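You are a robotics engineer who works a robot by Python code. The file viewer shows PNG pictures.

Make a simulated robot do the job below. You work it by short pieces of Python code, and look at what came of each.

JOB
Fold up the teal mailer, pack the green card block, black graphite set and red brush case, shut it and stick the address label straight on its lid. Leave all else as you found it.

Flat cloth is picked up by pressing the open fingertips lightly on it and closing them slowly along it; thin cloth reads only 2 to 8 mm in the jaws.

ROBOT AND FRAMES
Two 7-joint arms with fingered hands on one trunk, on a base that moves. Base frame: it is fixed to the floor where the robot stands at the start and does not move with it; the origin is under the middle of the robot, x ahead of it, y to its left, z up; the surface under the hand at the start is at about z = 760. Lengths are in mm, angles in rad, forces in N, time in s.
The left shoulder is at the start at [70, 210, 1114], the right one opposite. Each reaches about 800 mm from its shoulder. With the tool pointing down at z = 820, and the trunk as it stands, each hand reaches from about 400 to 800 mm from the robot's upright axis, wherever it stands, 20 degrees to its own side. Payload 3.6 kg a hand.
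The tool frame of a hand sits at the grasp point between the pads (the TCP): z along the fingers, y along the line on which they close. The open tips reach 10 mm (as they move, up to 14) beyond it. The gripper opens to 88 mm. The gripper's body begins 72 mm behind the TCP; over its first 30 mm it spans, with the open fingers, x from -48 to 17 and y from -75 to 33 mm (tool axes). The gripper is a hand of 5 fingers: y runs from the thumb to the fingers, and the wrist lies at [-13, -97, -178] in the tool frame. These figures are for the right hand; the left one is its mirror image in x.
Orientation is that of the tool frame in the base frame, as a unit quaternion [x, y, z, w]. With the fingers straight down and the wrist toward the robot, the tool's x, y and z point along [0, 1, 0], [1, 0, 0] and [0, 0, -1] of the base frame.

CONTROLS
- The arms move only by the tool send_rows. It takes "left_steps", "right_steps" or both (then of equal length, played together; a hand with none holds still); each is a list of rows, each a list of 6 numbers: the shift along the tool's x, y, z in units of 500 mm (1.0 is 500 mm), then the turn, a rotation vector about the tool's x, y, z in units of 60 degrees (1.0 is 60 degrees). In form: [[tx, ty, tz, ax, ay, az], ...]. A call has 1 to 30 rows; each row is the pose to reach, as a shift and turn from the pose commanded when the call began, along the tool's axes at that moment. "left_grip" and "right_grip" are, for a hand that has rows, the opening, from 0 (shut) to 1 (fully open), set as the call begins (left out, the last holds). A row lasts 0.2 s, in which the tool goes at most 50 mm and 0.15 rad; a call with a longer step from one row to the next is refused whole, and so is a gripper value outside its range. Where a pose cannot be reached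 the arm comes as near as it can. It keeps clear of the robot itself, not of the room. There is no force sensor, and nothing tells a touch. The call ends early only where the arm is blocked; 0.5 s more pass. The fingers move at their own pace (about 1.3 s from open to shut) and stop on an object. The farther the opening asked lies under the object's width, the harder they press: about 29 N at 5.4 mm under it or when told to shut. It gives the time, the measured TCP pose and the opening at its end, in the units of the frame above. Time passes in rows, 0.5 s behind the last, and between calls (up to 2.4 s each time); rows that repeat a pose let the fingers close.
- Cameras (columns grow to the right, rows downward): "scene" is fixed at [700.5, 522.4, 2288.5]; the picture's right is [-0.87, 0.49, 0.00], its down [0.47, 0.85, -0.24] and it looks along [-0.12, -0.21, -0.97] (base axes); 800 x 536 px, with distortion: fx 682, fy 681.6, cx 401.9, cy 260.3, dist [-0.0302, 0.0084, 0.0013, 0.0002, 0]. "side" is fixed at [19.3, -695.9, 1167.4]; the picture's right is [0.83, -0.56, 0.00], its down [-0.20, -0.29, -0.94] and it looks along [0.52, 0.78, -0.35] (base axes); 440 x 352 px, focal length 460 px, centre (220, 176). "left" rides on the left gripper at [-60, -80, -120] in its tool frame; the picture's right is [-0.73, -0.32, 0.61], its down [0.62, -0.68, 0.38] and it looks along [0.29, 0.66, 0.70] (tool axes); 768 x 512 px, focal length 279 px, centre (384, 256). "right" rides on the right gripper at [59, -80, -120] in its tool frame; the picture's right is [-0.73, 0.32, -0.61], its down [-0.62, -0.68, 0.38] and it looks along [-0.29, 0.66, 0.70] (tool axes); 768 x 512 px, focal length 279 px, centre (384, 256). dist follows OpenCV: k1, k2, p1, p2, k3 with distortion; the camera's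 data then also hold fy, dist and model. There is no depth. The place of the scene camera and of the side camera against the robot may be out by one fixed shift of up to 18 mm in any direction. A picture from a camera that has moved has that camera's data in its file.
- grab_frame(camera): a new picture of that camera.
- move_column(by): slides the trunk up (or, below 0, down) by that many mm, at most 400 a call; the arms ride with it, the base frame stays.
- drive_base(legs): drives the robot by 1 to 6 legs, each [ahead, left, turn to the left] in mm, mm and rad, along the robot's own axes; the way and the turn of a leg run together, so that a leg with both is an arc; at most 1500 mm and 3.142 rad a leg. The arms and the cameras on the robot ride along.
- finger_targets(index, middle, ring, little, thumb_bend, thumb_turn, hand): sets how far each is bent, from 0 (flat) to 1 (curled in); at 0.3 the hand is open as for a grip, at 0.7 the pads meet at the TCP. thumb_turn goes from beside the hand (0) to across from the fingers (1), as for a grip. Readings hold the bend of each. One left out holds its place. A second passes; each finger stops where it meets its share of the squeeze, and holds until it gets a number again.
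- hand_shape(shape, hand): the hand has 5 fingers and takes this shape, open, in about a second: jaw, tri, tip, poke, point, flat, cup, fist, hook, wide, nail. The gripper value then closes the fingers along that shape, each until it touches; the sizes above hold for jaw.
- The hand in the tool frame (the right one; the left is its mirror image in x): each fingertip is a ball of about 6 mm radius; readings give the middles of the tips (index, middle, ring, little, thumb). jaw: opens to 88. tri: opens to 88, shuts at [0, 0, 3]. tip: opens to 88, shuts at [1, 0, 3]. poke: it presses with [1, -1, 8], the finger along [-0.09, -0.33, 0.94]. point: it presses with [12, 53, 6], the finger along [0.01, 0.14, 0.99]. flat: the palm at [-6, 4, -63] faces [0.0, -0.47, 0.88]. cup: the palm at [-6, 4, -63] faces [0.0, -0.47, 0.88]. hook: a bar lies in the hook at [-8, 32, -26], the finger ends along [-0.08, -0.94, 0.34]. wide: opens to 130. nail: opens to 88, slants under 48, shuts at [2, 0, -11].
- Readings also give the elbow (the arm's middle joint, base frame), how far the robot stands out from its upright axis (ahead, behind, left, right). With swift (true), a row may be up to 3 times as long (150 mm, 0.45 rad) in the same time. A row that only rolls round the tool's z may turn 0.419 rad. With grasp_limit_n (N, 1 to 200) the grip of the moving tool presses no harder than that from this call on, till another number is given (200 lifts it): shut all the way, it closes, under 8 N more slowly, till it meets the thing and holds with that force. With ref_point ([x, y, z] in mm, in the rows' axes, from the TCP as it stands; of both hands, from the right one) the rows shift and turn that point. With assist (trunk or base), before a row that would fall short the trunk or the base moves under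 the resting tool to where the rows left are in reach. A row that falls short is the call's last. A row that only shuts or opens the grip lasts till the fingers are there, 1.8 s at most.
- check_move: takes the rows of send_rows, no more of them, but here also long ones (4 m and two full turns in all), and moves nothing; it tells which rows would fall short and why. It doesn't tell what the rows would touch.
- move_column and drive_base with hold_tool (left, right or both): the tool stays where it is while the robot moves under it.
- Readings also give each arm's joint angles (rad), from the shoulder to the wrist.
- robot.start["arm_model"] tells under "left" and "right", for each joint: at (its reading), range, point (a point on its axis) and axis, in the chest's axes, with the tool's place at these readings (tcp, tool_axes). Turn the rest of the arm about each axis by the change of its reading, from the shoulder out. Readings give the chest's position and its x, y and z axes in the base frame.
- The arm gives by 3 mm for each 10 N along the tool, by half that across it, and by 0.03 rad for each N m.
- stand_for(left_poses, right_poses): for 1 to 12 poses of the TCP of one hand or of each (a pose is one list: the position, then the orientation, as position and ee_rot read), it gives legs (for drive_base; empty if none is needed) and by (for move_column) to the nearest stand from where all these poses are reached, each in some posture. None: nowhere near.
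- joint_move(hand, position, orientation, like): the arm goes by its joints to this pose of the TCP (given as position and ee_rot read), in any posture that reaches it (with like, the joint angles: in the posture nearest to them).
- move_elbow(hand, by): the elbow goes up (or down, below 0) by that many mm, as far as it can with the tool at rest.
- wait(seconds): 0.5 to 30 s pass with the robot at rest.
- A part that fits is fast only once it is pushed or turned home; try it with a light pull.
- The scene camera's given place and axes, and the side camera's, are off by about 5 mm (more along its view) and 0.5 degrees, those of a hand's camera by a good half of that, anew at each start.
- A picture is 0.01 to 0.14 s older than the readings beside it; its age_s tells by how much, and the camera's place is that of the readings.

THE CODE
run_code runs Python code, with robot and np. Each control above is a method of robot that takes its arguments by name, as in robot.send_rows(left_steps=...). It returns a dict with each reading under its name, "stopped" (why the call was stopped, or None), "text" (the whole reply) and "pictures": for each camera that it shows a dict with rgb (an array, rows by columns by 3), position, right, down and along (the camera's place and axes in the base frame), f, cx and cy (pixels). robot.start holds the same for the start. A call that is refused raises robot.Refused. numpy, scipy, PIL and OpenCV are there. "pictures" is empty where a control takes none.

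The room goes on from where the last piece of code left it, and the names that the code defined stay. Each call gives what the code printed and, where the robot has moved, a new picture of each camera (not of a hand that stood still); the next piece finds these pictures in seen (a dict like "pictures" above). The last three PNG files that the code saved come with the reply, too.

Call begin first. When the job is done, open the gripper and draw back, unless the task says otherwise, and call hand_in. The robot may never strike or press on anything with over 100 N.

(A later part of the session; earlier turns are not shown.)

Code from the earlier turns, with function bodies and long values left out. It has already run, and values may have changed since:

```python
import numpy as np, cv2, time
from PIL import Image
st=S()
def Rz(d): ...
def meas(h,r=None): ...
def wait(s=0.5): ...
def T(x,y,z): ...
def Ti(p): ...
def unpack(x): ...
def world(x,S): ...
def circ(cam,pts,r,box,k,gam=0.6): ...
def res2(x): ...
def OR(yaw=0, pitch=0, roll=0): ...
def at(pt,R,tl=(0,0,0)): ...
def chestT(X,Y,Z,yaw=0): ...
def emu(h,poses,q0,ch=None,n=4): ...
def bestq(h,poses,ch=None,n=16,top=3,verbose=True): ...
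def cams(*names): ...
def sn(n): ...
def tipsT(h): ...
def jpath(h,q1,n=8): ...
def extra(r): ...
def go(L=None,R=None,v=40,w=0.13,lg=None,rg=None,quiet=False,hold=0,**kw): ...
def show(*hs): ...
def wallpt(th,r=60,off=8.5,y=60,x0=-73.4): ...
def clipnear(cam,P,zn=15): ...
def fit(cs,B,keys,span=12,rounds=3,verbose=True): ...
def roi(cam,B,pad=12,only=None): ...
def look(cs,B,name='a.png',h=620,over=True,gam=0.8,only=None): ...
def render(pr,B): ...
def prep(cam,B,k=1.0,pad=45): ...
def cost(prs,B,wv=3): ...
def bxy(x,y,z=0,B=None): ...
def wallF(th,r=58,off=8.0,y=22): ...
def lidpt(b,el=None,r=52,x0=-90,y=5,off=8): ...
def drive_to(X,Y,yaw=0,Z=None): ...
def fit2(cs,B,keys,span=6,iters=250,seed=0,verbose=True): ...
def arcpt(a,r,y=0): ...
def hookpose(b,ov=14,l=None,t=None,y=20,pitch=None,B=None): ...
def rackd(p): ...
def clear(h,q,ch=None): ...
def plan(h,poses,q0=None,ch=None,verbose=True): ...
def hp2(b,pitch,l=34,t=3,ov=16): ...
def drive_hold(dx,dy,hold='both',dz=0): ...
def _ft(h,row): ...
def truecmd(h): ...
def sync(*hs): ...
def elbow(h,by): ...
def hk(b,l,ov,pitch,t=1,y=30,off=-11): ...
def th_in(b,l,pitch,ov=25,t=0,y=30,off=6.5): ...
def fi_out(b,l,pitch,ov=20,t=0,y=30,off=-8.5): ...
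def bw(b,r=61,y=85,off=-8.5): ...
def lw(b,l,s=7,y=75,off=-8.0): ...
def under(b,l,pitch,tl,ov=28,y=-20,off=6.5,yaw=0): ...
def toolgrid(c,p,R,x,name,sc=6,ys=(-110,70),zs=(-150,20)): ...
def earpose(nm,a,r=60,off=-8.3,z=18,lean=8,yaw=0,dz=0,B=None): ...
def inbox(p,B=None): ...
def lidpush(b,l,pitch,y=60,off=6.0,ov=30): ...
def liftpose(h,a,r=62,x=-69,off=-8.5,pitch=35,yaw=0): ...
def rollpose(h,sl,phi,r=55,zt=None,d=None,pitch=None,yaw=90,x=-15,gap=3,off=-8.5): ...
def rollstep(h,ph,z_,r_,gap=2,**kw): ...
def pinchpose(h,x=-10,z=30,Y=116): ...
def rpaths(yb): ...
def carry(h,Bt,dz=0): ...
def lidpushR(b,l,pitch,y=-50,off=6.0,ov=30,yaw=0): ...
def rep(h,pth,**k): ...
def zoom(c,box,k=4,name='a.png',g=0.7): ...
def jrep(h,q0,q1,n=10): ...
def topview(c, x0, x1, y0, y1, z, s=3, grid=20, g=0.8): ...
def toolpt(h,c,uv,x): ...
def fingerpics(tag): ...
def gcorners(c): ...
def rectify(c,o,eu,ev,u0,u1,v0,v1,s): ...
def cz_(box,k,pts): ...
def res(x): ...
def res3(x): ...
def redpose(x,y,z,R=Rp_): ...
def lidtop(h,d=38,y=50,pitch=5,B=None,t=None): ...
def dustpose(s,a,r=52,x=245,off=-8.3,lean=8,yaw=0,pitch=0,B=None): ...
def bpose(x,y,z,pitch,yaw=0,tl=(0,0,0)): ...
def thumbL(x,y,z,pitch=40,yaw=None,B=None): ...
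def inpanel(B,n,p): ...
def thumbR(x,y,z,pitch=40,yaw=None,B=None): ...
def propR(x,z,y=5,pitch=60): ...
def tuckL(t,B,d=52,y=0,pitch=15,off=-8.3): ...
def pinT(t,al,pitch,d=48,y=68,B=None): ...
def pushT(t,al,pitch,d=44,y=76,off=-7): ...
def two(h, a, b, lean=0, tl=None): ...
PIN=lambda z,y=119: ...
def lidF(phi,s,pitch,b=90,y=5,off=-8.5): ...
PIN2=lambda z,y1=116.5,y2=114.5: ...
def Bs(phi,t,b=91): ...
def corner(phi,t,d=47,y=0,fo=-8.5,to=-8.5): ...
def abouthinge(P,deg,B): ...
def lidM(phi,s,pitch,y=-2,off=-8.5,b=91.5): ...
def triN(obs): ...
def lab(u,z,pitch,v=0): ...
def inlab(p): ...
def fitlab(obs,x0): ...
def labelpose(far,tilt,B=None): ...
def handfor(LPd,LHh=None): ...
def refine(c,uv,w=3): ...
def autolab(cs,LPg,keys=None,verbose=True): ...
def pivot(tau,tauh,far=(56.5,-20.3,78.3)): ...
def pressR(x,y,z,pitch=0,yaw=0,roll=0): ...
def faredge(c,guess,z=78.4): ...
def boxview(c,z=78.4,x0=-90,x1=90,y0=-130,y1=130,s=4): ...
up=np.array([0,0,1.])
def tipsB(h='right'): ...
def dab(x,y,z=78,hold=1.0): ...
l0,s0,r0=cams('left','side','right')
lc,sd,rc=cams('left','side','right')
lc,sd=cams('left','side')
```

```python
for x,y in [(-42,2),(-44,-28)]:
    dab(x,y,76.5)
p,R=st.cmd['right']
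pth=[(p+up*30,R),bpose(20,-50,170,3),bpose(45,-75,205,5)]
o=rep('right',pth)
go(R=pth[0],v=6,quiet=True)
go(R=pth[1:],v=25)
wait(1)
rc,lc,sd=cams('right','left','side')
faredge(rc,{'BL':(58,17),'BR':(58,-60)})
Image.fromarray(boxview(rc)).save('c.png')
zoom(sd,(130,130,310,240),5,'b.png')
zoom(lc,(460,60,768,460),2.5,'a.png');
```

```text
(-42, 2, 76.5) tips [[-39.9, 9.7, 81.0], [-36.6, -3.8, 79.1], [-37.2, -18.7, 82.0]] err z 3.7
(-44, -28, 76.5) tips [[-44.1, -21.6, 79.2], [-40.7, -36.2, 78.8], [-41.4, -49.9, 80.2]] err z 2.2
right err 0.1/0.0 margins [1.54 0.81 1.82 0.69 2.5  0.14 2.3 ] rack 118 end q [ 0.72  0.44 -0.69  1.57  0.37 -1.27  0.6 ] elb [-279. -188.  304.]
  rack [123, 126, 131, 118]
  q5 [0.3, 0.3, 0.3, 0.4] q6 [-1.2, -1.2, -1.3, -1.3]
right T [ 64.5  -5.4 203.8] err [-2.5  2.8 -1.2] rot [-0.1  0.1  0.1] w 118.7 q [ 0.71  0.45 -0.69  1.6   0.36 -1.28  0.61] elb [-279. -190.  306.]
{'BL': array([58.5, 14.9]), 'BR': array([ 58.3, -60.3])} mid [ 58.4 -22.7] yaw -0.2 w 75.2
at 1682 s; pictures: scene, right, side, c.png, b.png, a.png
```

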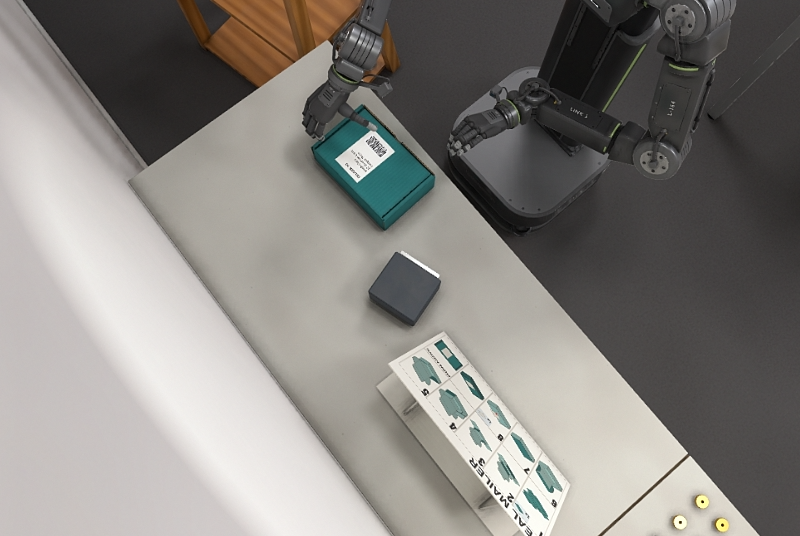

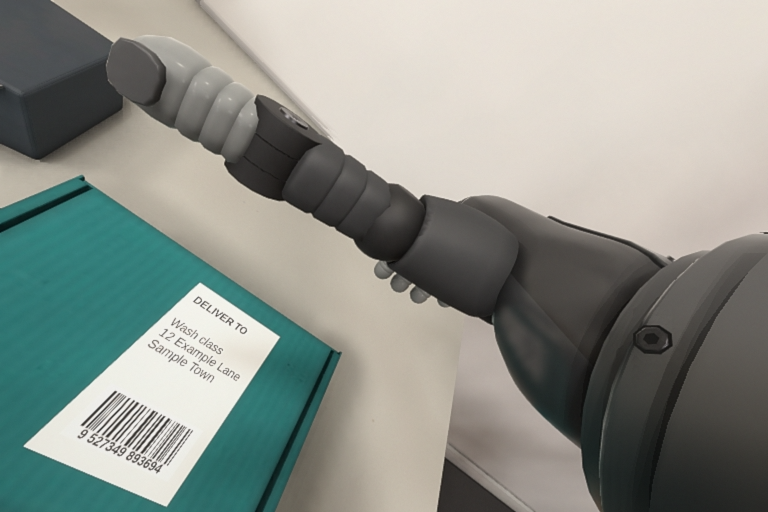

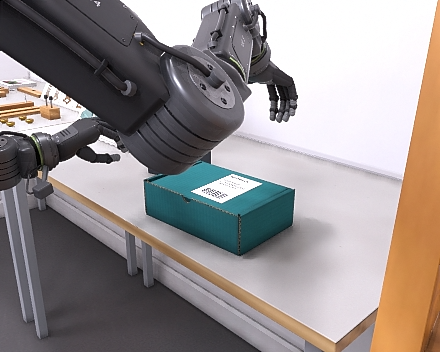

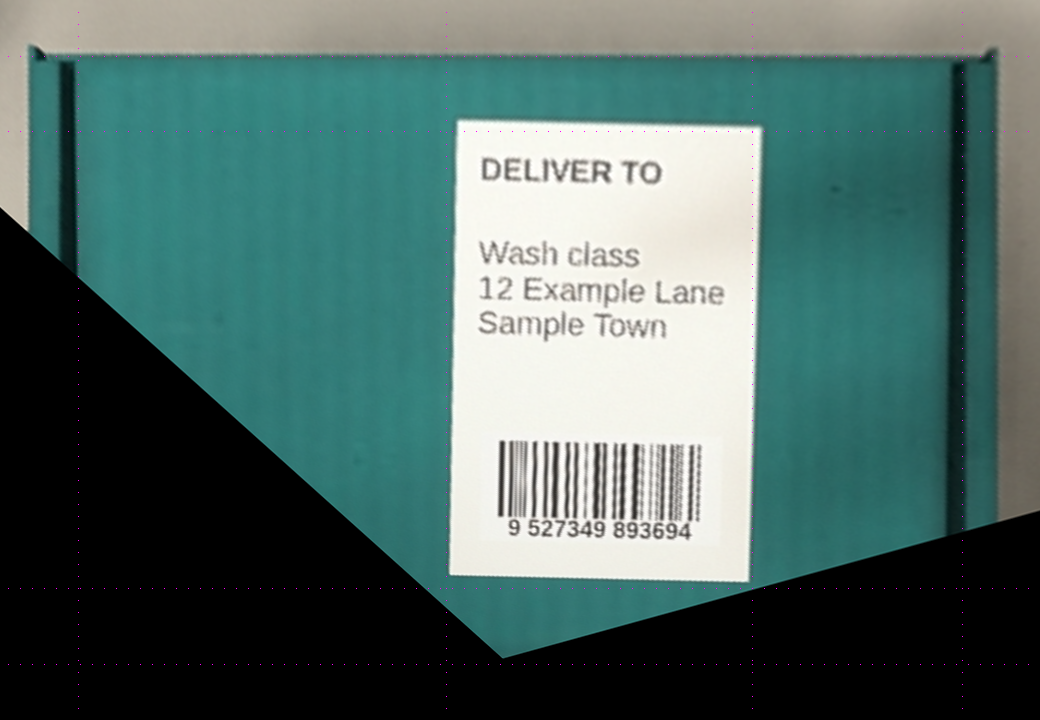

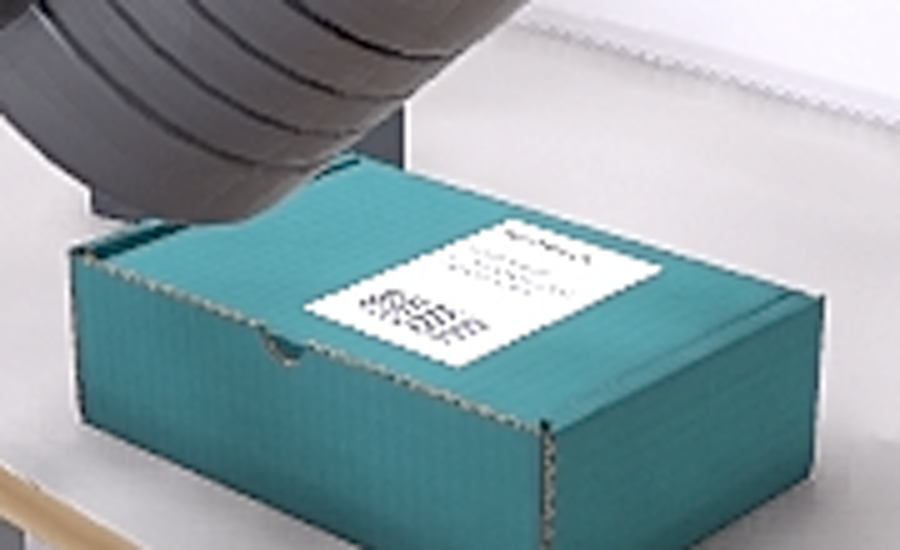

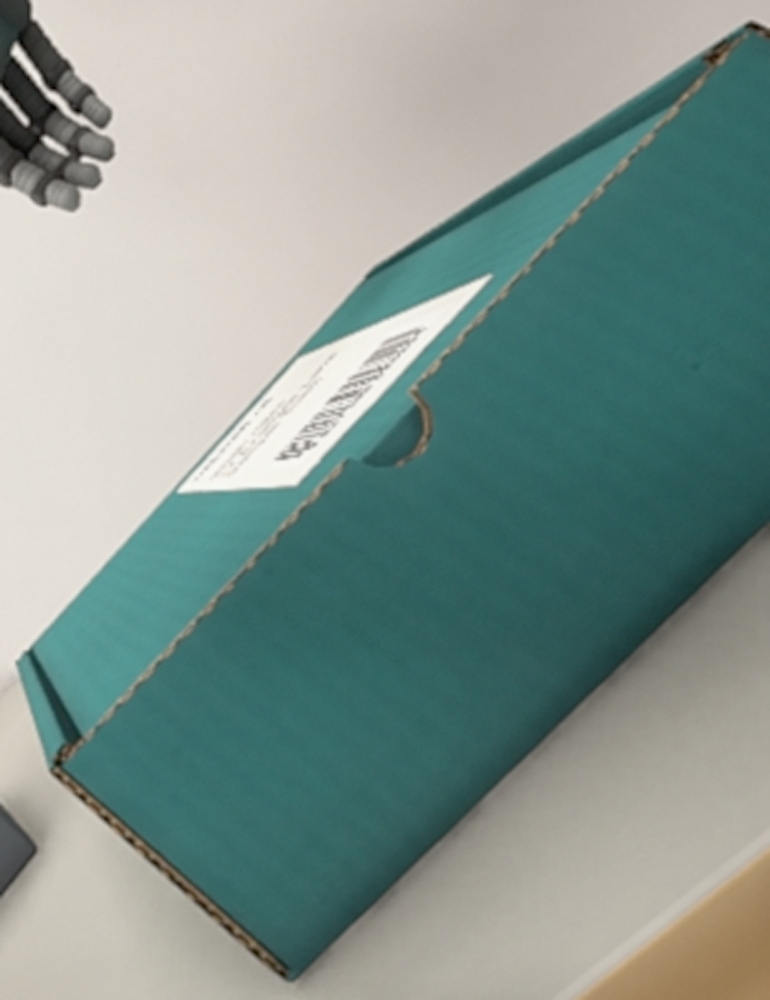

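```python
sA,lA,cA=cams('side','left','scene')
go(R=[pressR(20,-15,135,0,6,6),pressR(20,-15,95,0,6,6)],v=20,quiet=True)
go(R=pressR(20,-15,87,0,6,6),v=4,quiet=True)
go(R=pressR(20,-15,78.5,0,6,6),v=2,hold=1,quiet=True)
print(tipsB()[:3]); r0=cams('right')[0]
go(R=pressR(12,-15,78.5,0,6,6),v=1.5,hold=1)
print(tipsB()[:3])
rc,sd,lc=cams('right','side','left')
Image.fromarray(np.hstack([zoom(r0,(260,230,480,470),3,None),zoom(rc,(260,230,480,470),3,None)])).save('c.png')
Image.fromarray(np.vstack([zoom(sA,(130,150,310,260),5,None),zoom(sd,(130,150,310,260),5,None)])).save('b.png')
Image.fromarray(np.vstack([zoom(lA,(500,130,720,280),4,None),zoom(lc,(500,130,720,280),4,None)])).save('a.png')
```

```text
[[ 18.9  -6.9  82.9]
 [ 18.9 -22.   81.9]
 [ 21.7 -35.2  83.8]]
right T [ 2.  45.8 83.3] err [-0.2 -0.2  1.5] rot [-0.1 -0.4 -0.1] w 118.8 q [ 0.5   0.41 -0.77  1.54  0.35 -1.04  0.63] elb [-328. -179.  261.]
[[ 12.   -8.4  80.6]
 [ 10.4 -24.2  81.1]
 [ 15.3 -36.   81.2]]
at 1688 s; pictures: scene, right, side, c.png, b.png, a.png
```

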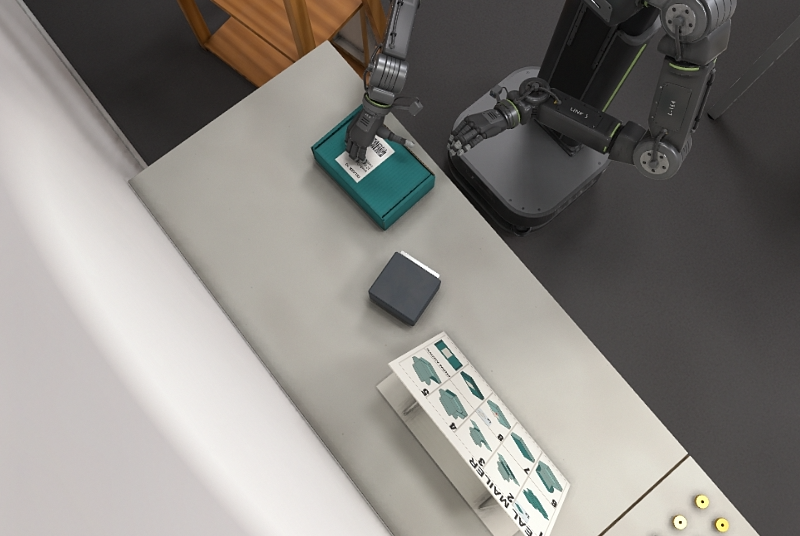

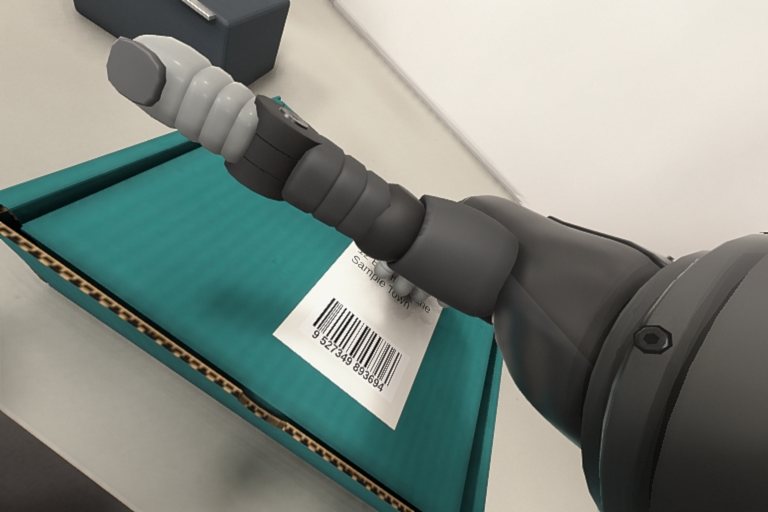

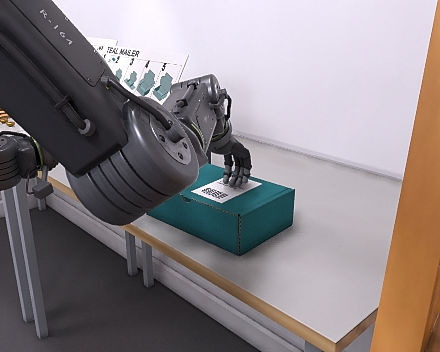

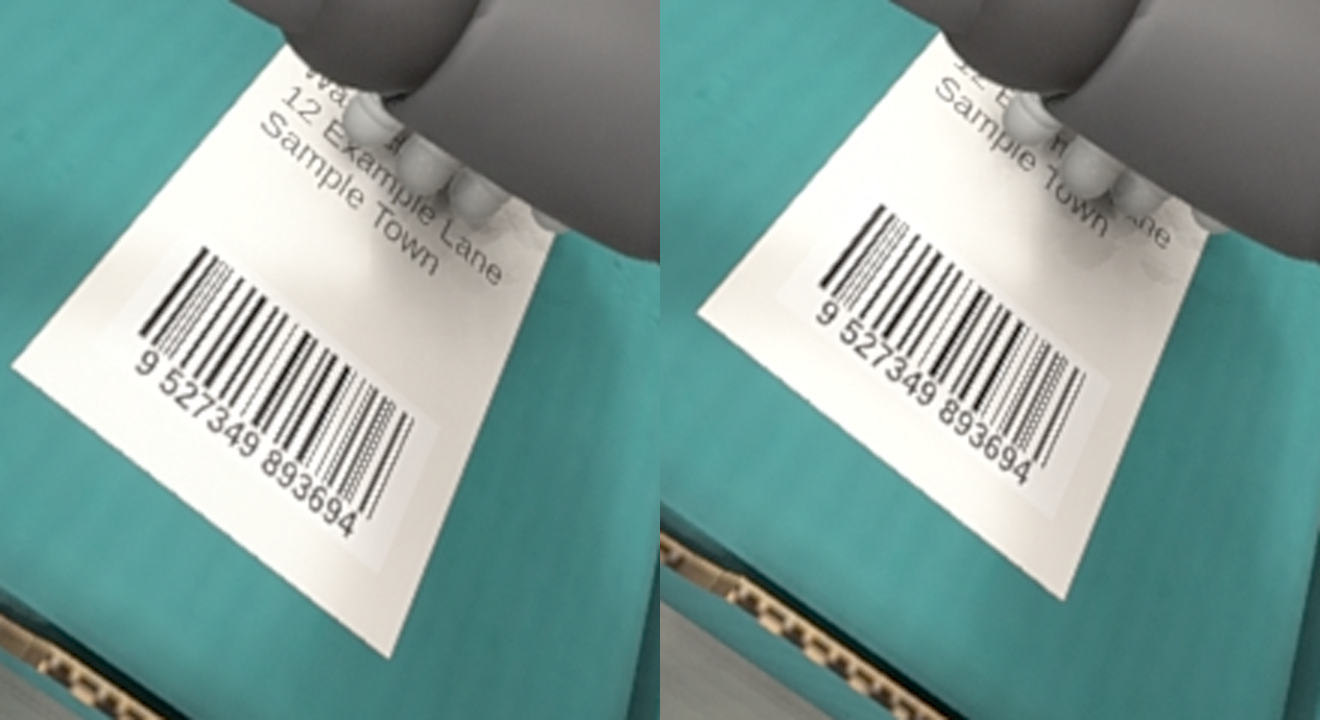

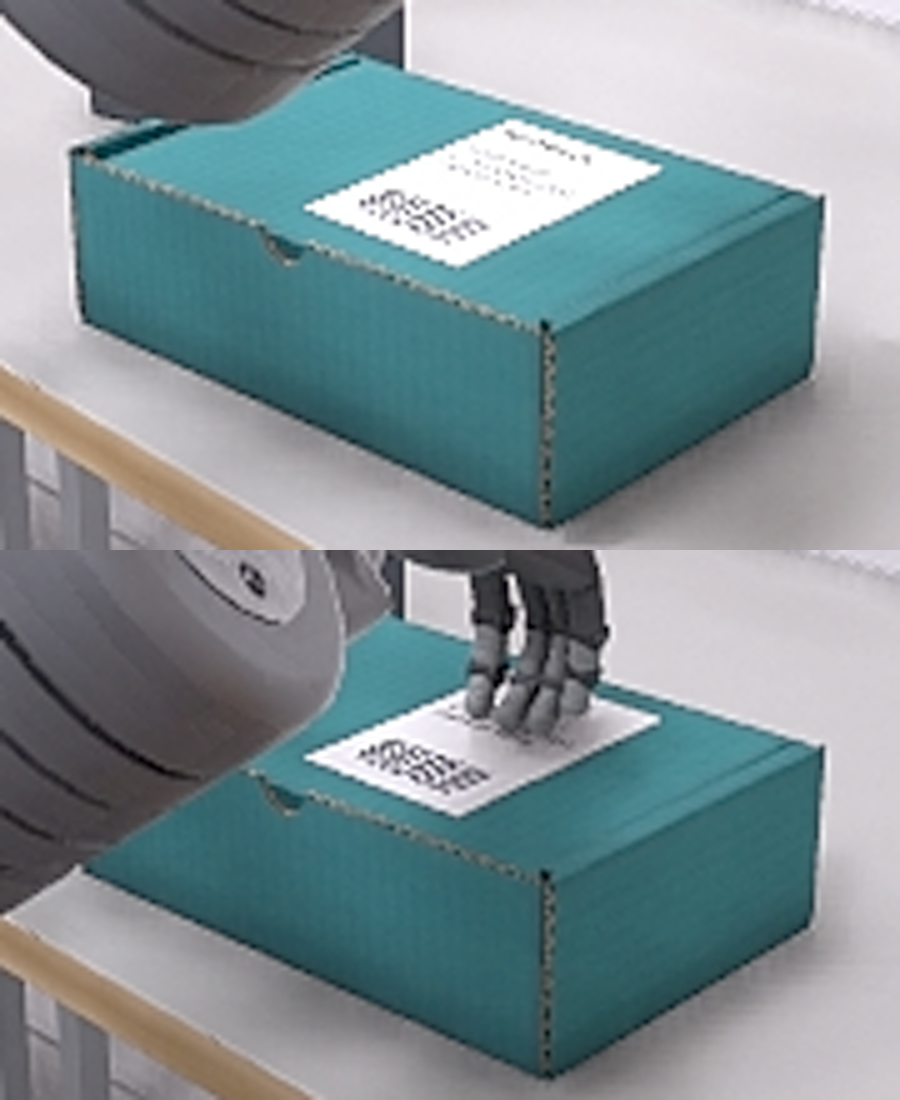

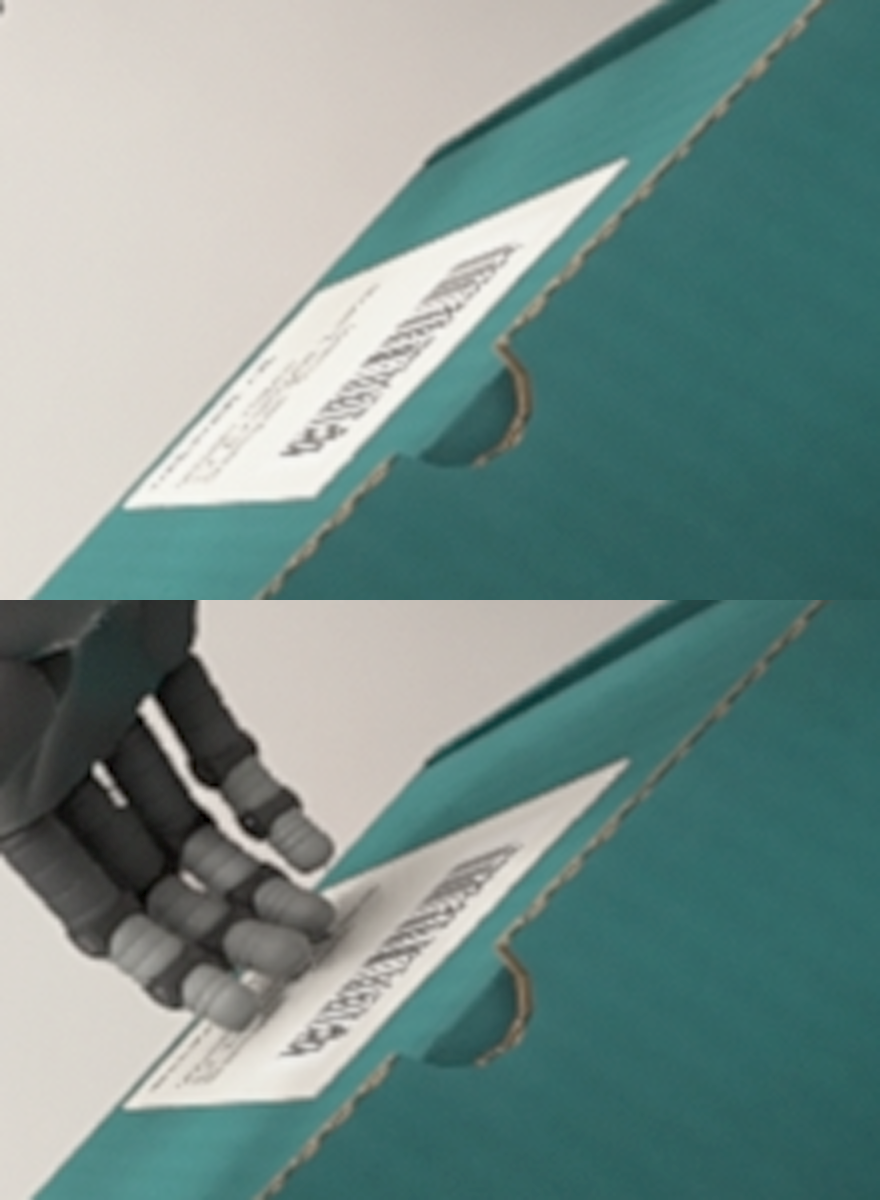

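```python
go(R=pressR(12,-15,76,0,6,6),v=1.5,hold=1)
r0=cams('right')[0]; print(tipsB()[:3])
go(R=pressR(2,-15,76,0,6,6),v=1.5,hold=1)
print(tipsB()[:3]); r1=cams('right')[0]
go(R=pressR(2,-7,76,0,6,6),v=1.5,hold=1)
print(tipsB()[:3])
rc,sd,lc=cams('right','side','left')
Image.fromarray(np.hstack([zoom(c,(260,230,480,470),2,None) for c in (r0,r1,rc)])).save('c.png')
Image.fromarray(np.vstack([zoom(sA,(130,150,310,260),5,None),zoom(sd,(130,150,310,260),5,None)])).save('b.png')
Image.fromarray(np.vstack([zoom(lA,(500,130,720,280),4,None),zoom(lc,(500,130,720,280),4,None)])).save('a.png')
```

```text
right T [ 2.1 48.1 84.7] err [-0.1  2.1  5.4] rot [-0.1 -0.7 -0.1] w 118.3 q [ 0.5   0.4  -0.77  1.54  0.34 -1.04  0.63] elb [-327. -174.  259.]
[[ 12.3  -6.1  82.2]
 [ 16.8 -23.4  81.7]
 [ 14.3 -33.7  82.6]]
right T [-5.8 44.4 85.6] err [ 2.  -0.9  6.3] rot [ 0.  -1.1 -0.3] w 118.3 q [ 0.48  0.42 -0.77  1.58  0.33 -1.05  0.64] elb [-333. -180.  259.]
[[  1.7  -9.8  83.9]
 [  3.8 -23.7  81.3]
 [  3.9 -37.8  83.7]]
right T [-7.1 52.  83.3] err [ 1.2 -1.3  4. ] rot [-0.2 -0.6 -0.2] w 118.9 q [ 0.48  0.4  -0.77  1.57  0.31 -1.06  0.65] elb [-331. -178.  256.]
[[  2.9  -1.4  80.8]
 [  3.4 -13.5  80.7]
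 [  5.5 -29.7  82. ]]
at 1694 s; pictures: scene, right, side, c.png, b.png, a.png
```

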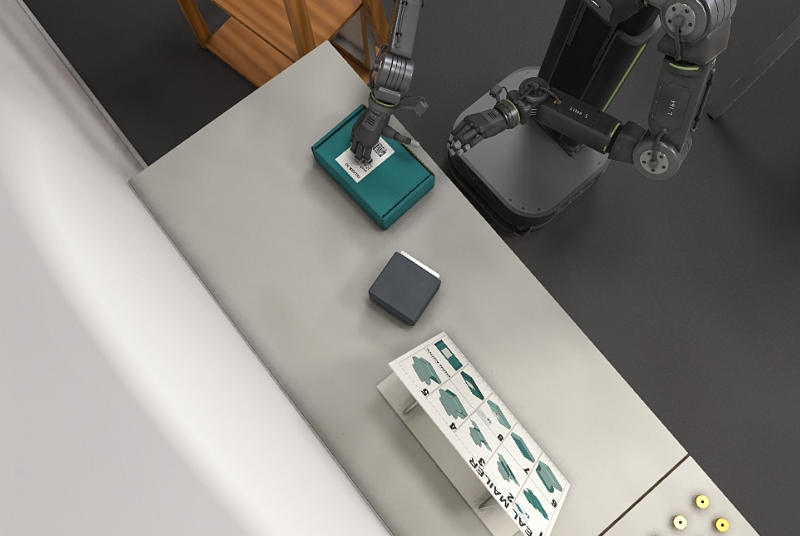

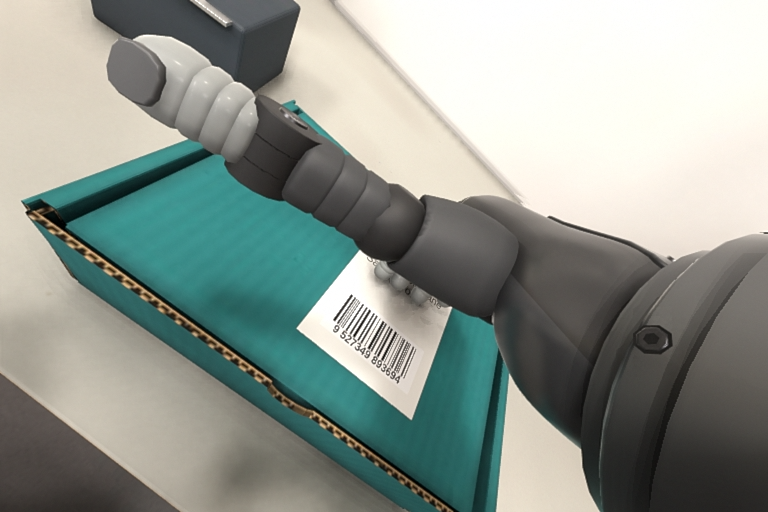

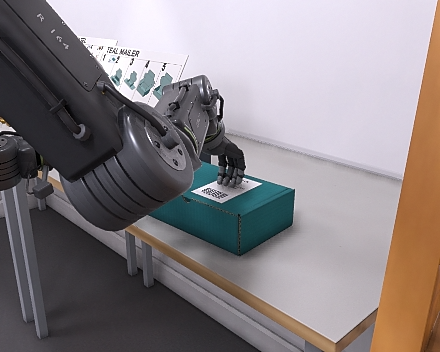

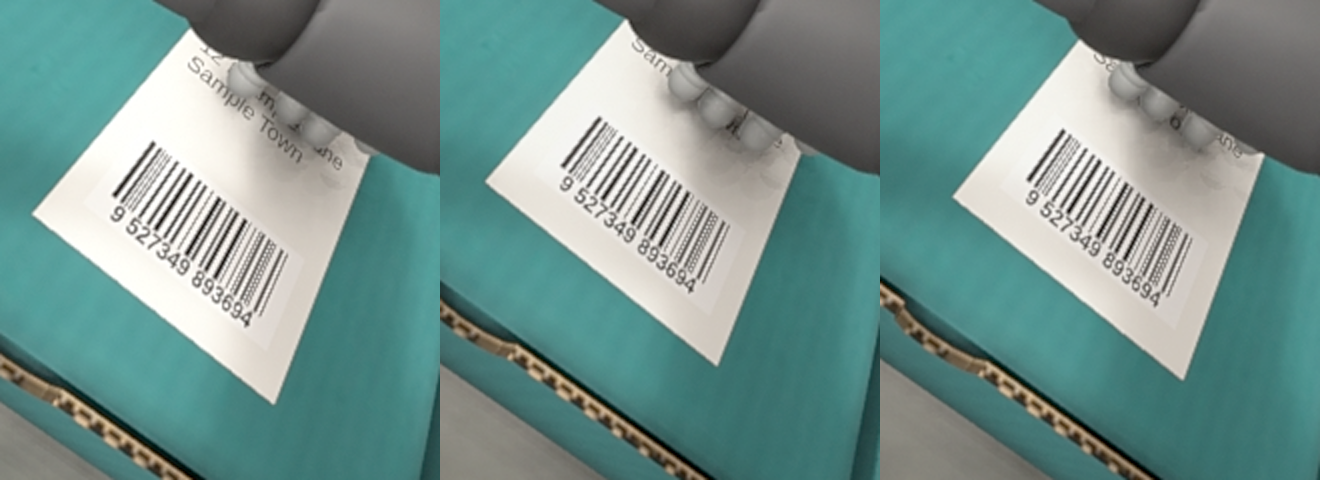

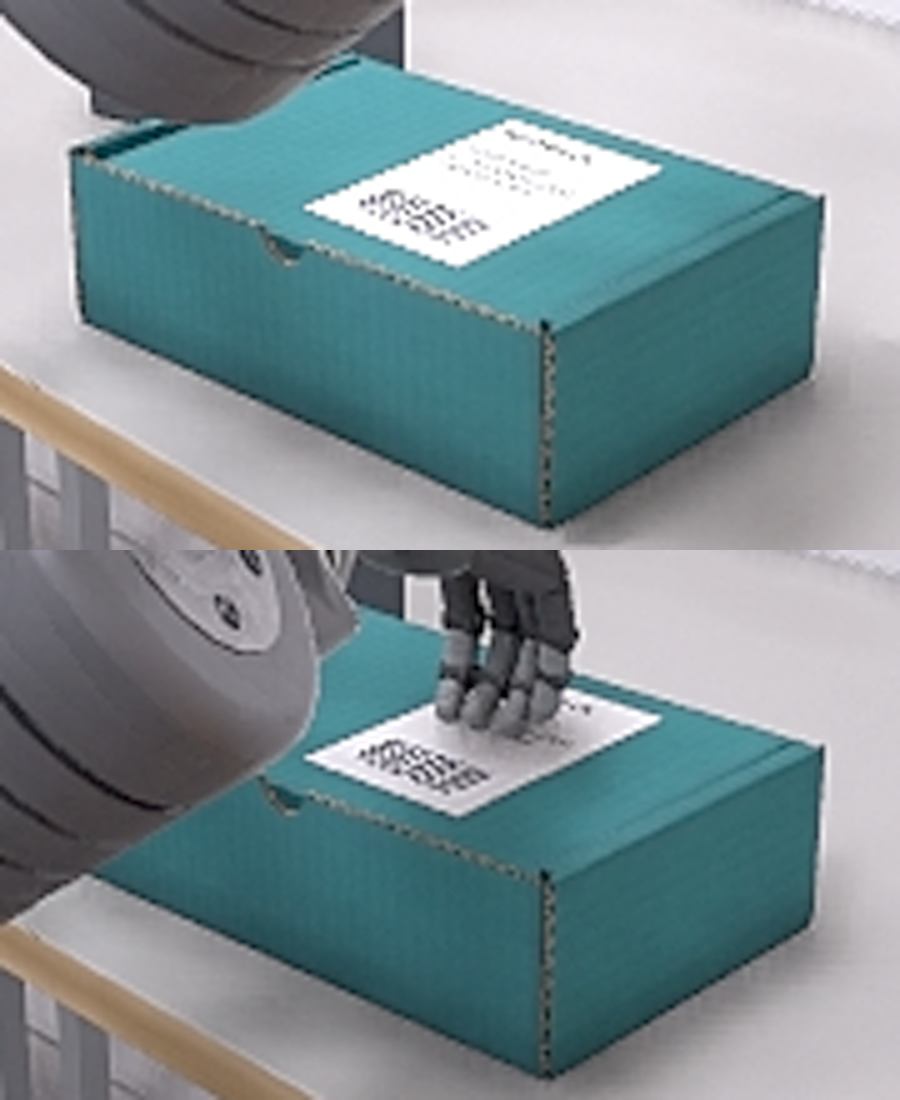

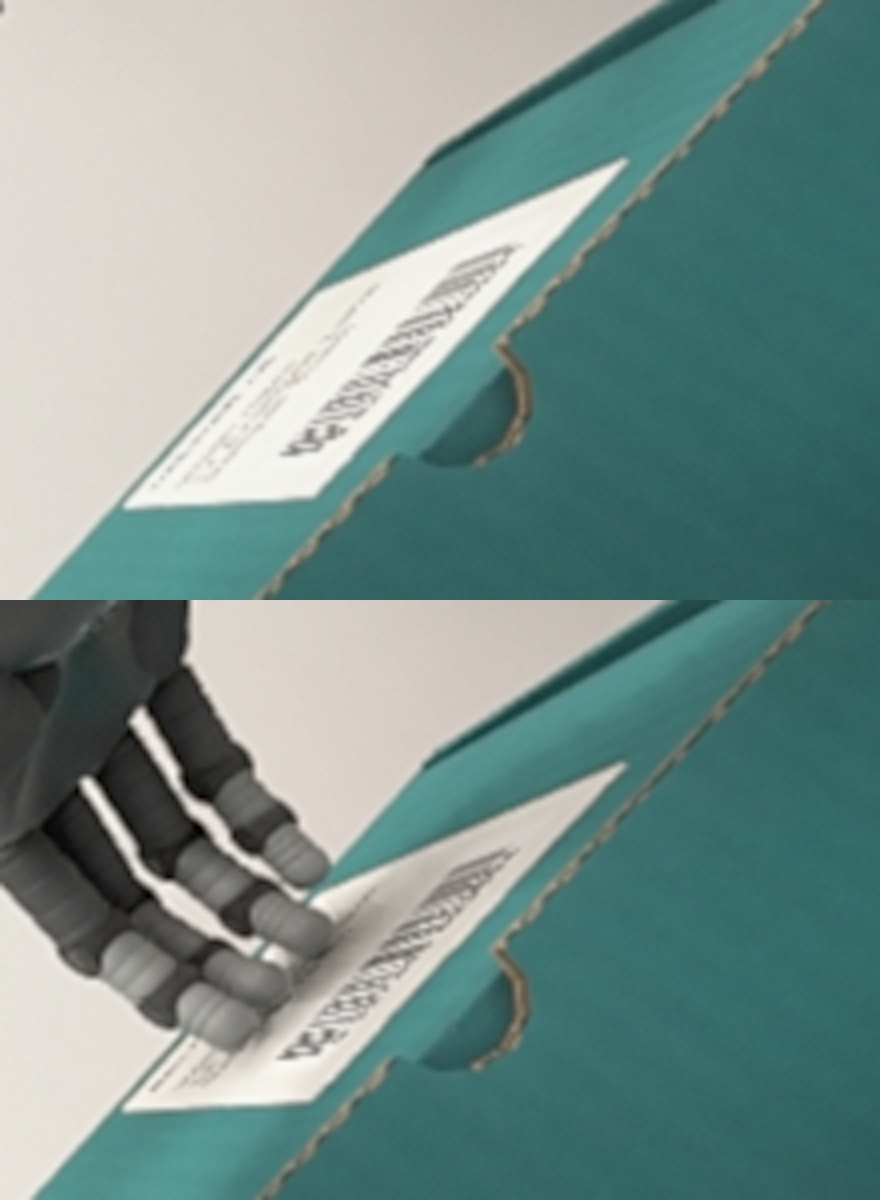

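```python
def boxshift(a,b):
    ga=cv2.cvtColor(a['rgb'][205:262,225:300],cv2.COLOR_RGB2GRAY).astype(np.float32); gb=cv2.cvtColor(b['rgb'][205:262,225:300],cv2.COLOR_RGB2GRAY).astype(np.float32)
    W=np.eye(2,3,dtype=np.float32); cv2.findTransformECC(ga,gb,W,cv2.MOTION_TRANSLATION,(3,50,1e-4),None,3); return W[:,2]
def stroke(y,xs=(51,28,5,-20,-46),z=76.5):
    dab(xs[0],y,z,0.5)
    for x in xs[1:]:
        go(R=pressR(x,y,z-0.5,0,6,6),v=3,quiet=True)
        s=boxshift(sA,cams('side')[0]); print(x,'shift px',np.round(s,2),'tips z',tipsB()[:3,2],'y',tipsB()[:3,1])
        if np.abs(s).max()>1.5: print('box moved'); return False
    return True
stroke(3)
rc,sd,lc=cams('right','side','left')
zoom(sd,(130,150,310,260),5,'b.png');
```

```text
(51, 3, 76.5) tips [[49.4, 10.9, 83.9], [50.7, -4.0, 82.8], [52.2, -17.3, 85.0]] err z 6.4
28 shift px [ 0.03 -0.33] tips z [83.5 82.8 84.6] y [ 10.1  -2.7 -18.1]
5 shift px [-0.47  0.3 ] tips z [82.  82.4 83.1] y [ 10.6  -3.4 -17.7]
-20 shift px [-0.08 -0.28] tips z [80.6 81.  81.7] y [ 10.5  -3.4 -17.7]
-46 shift px [ 0.12 -0.62] tips z [80.  79.4 81.1] y [ 10.4  -4.7 -17.8]
at 1708 s; pictures: scene, right, side, b.png
```

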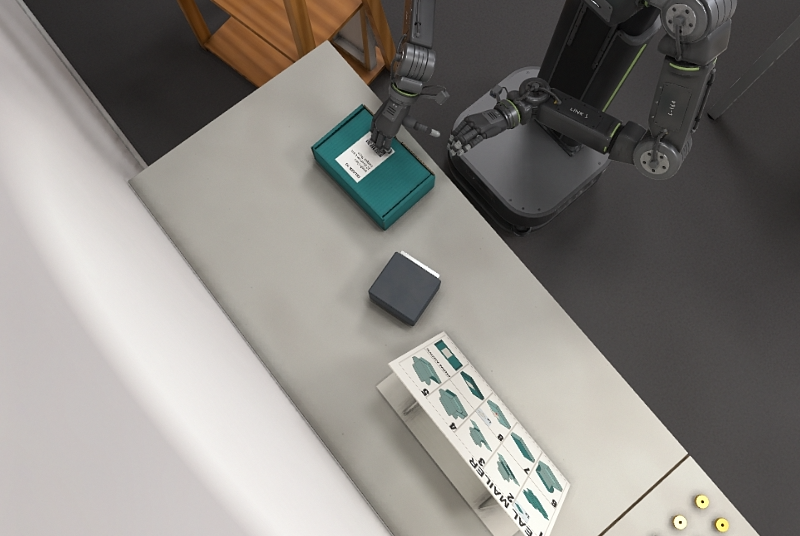

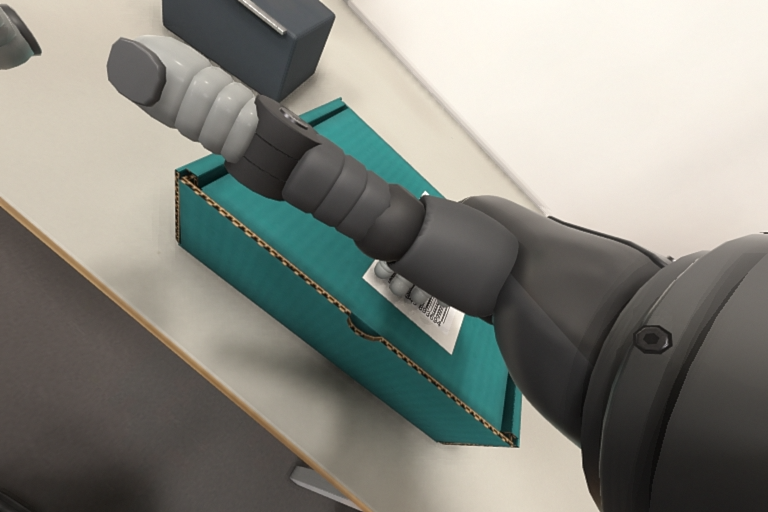

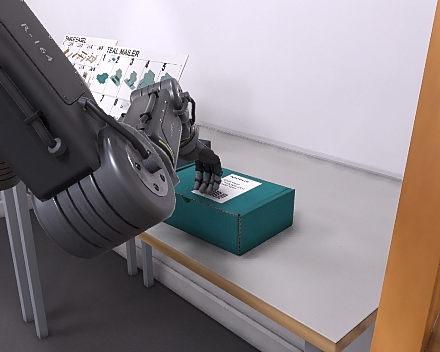

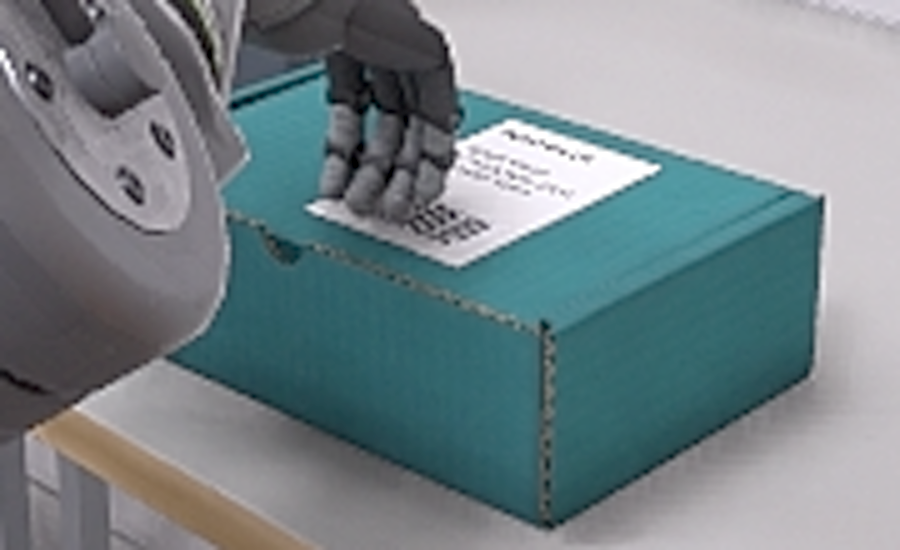

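```python
dab(50,-31,76,0.5)
ok=True
for x,z in ((27,75.7),(4,75.3),(-21,74.9),(-47,74.5)):
    go(R=pressR(x,-30.5+(50-x)*0.015,z,0,6,6),v=3,quiet=True)
    s=boxshift(sA,cams('side')[0]); print(x,'shift px',np.round(s,2),'tips z',tipsB()[:3,2],'y',tipsB()[:3,1])
    if np.abs(s).max()>1.5: ok=False; break
wait(0.7)
p,R=st.cmd['right']
pth=[(p+up*30,R),bpose(20,-50,170,3),bpose(45,-75,205,5)]
o=rep('right',pth)
go(R=pth[0],v=6,quiet=True)
go(R=pth[1:],v=25)
wait(2)
rc,lc,sd=cams('right','left','side')
Image.fromarray(boxview(rc)).save('c.png')
Image.fromarray(np.vstack([zoom(sA,(130,150,310,260),5,None),zoom(sd,(130,150,310,260),5,None)])).save('b.png')
zoom(lc,(460,60,768,460),2.5,'a.png');
```

```text
(50, -31, 76) tips [[49.3, -23.7, 82.2], [44.6, -38.3, 81.8], [53.1, -50.8, 82.1]] err z 5.5
27 shift px [-0.29  0.02] tips z [82.2 82.6 82.3] y [-23.6 -37.6 -51.8]
4 shift px [-0.15 -0.12] tips z [81.6 81.9 81.7] y [-22.3 -36.3 -50.5]
-21 shift px [ 0.04 -0.31] tips z [80.7 81.1 80.8] y [-21.9 -35.9 -50.1]
-47 shift px [ 0.12 -0.34] tips z [78.3 78.7 78.4] y [-22.5 -36.5 -50.6]
right err 0.0/0.0 margins [1.53 0.8  1.84 0.68 2.5  0.14 2.31] rack 120 end q [ 0.71  0.43 -0.68  1.57  0.36 -1.27  0.59] elb [-280. -186.  303.]
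  rack [125, 128, 132, 119]
  q5 [0.3, 0.3, 0.3, 0.4] q6 [-1.2, -1.2, -1.3, -1.3]
right T [ 68.5  -9.3 206.7] err [ 1.5 -1.   1.7] rot [ 0.1 -0.2  0.1] w 118.8 q [ 0.71  0.44 -0.68  1.59  0.36 -1.28  0.59] elb [-281. -189.  304.]
at 1729 s; pictures: scene, right, side, c.png, b.png, a.png
```

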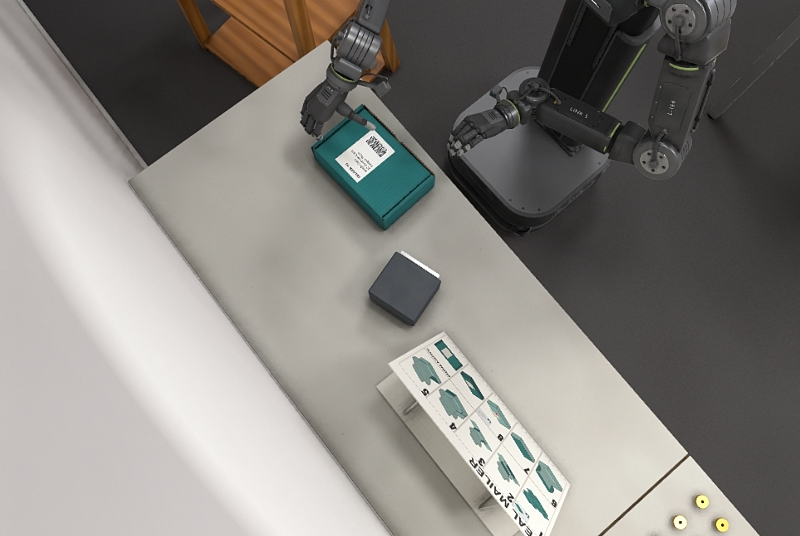

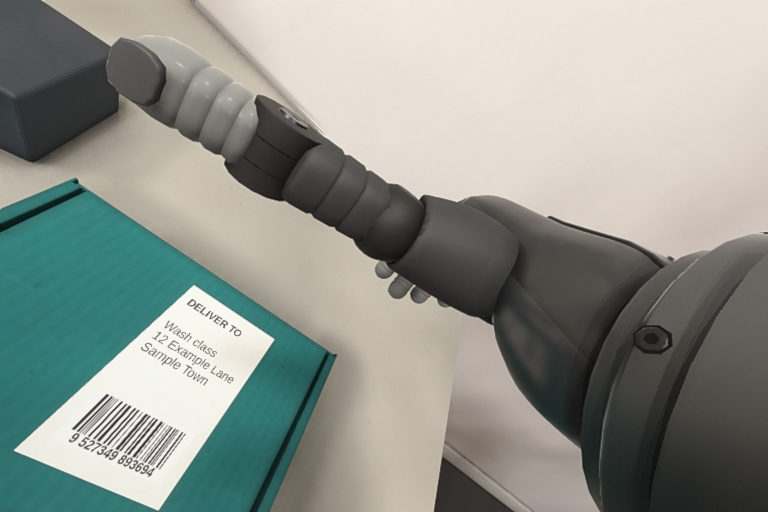

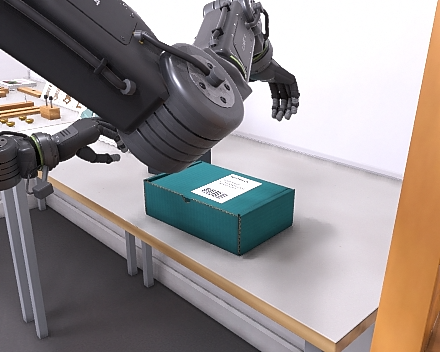

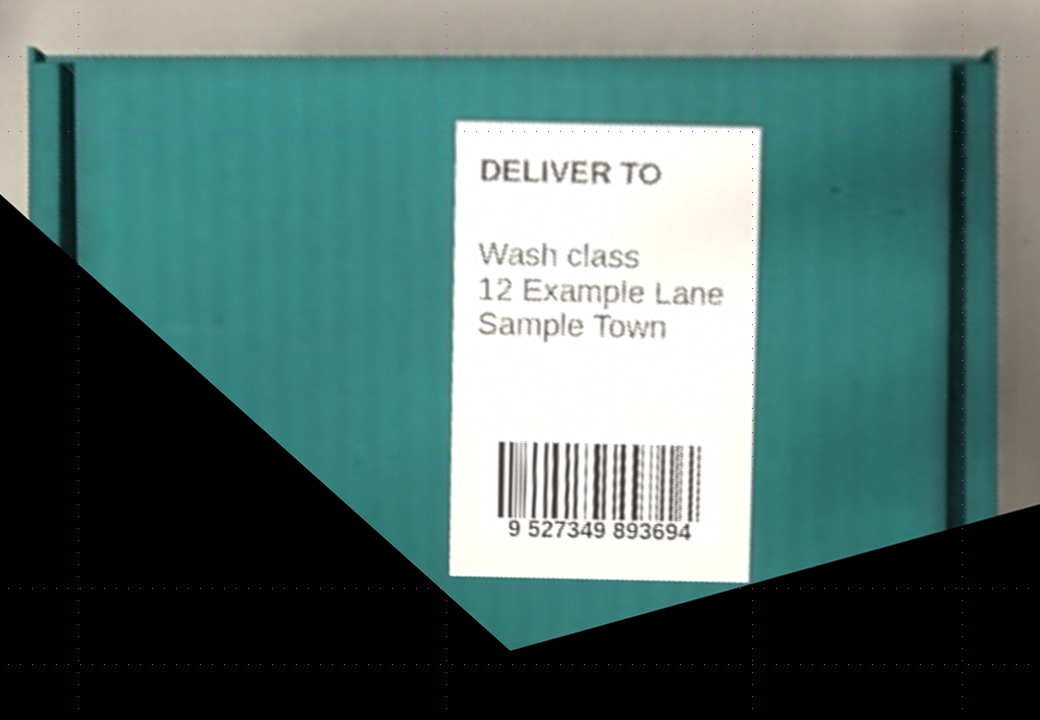

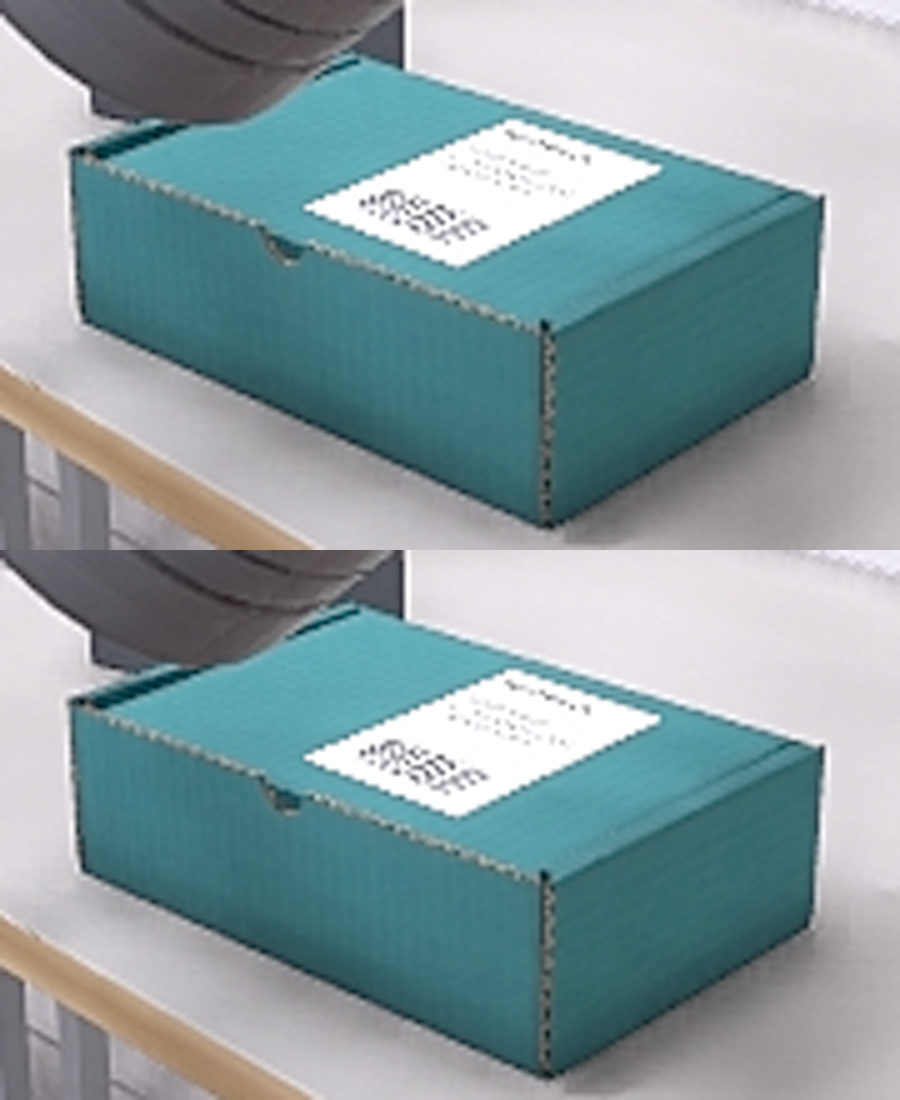

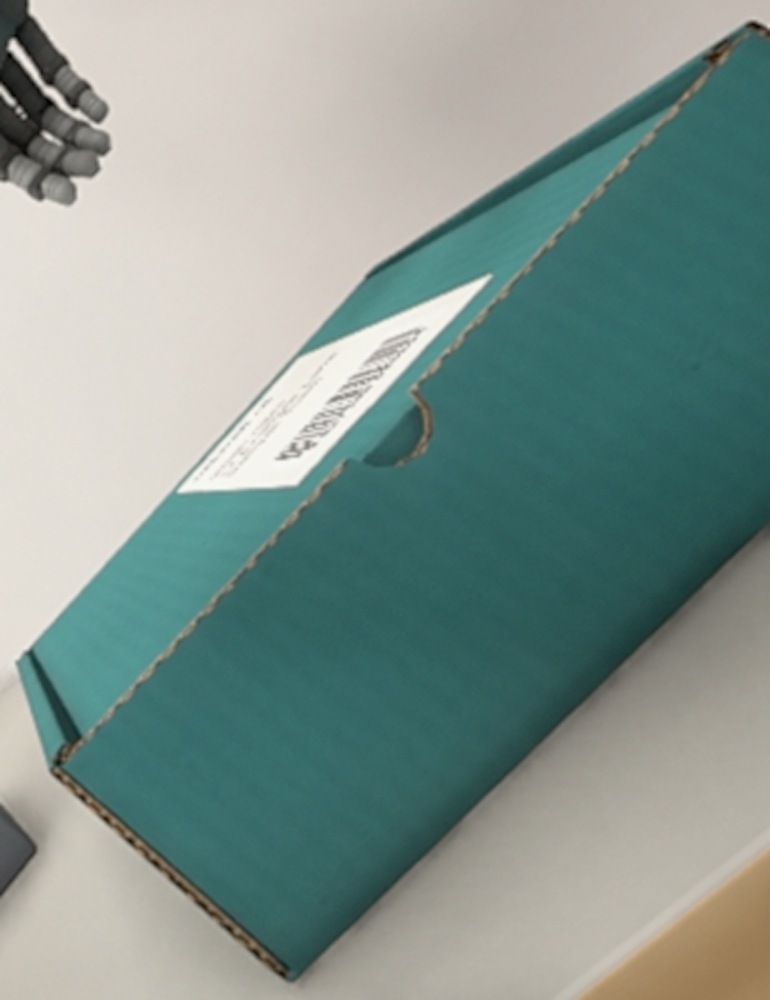

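```python
p,R=st.cmd['left']
o=rep('left',[(p+up*70,R)])
go(L=(p+up*70,R),v=25)
go(lg=1,rg=1,grasp_limit_n=200,hold=3)
print(tipsB('left'));print(tipsB('right'))
```

```text
left err 0.0/0.0 margins [1.43 0.96 1.29 0.41 1.68 0.21 1.67] rack 999 end q [ 0.27  0.56 -1.27  2.11 -1.18 -1.2   1.33] elb [-413.  480.  243.]
  q5 [-1.2] q6 [-1.2]
left T [-121.6  176.3  214.2] err [ 2.7  1.3 -1. ] rot [0.2 0.3 0.1] w 4.1 q [ 0.23  0.54 -1.22  2.11 -1.19 -1.17  1.31] elb [-423.  479.  236.]
left T [-121.6  176.3  214. ] err [ 2.7  1.3 -1.2] rot [0.1 0.1 0.1] w 86.5 q [ 0.23  0.54 -1.22  2.1  -1.2  -1.17  1.31] elb [-423.  479.  236.]
right T [ 68.4  -9.  206.5] err [ 1.4 -0.8  1.5] rot [ 0.1 -0.1  0.1] w 85.8 q [ 0.71  0.44 -0.68  1.59  0.36 -1.28  0.6 ] elb [-281. -189.  304.]
[[-104.6  105.6  250.4]
 [-100.1  119.2  255.3]
 [ -99.7  132.3  259.3]
 [-113.   145.8  268.8]
 [-155.8  134.7  172. ]]
[[  96.6  -70.3  209.1]
 [  96.2  -85.1  207.2]
 [  96.3  -98.7  210.4]
 [  92.8 -111.3  225.8]
 [  -3.3  -76.   201.1]]
at 1733 s; pictures: scene, right, left, side
```

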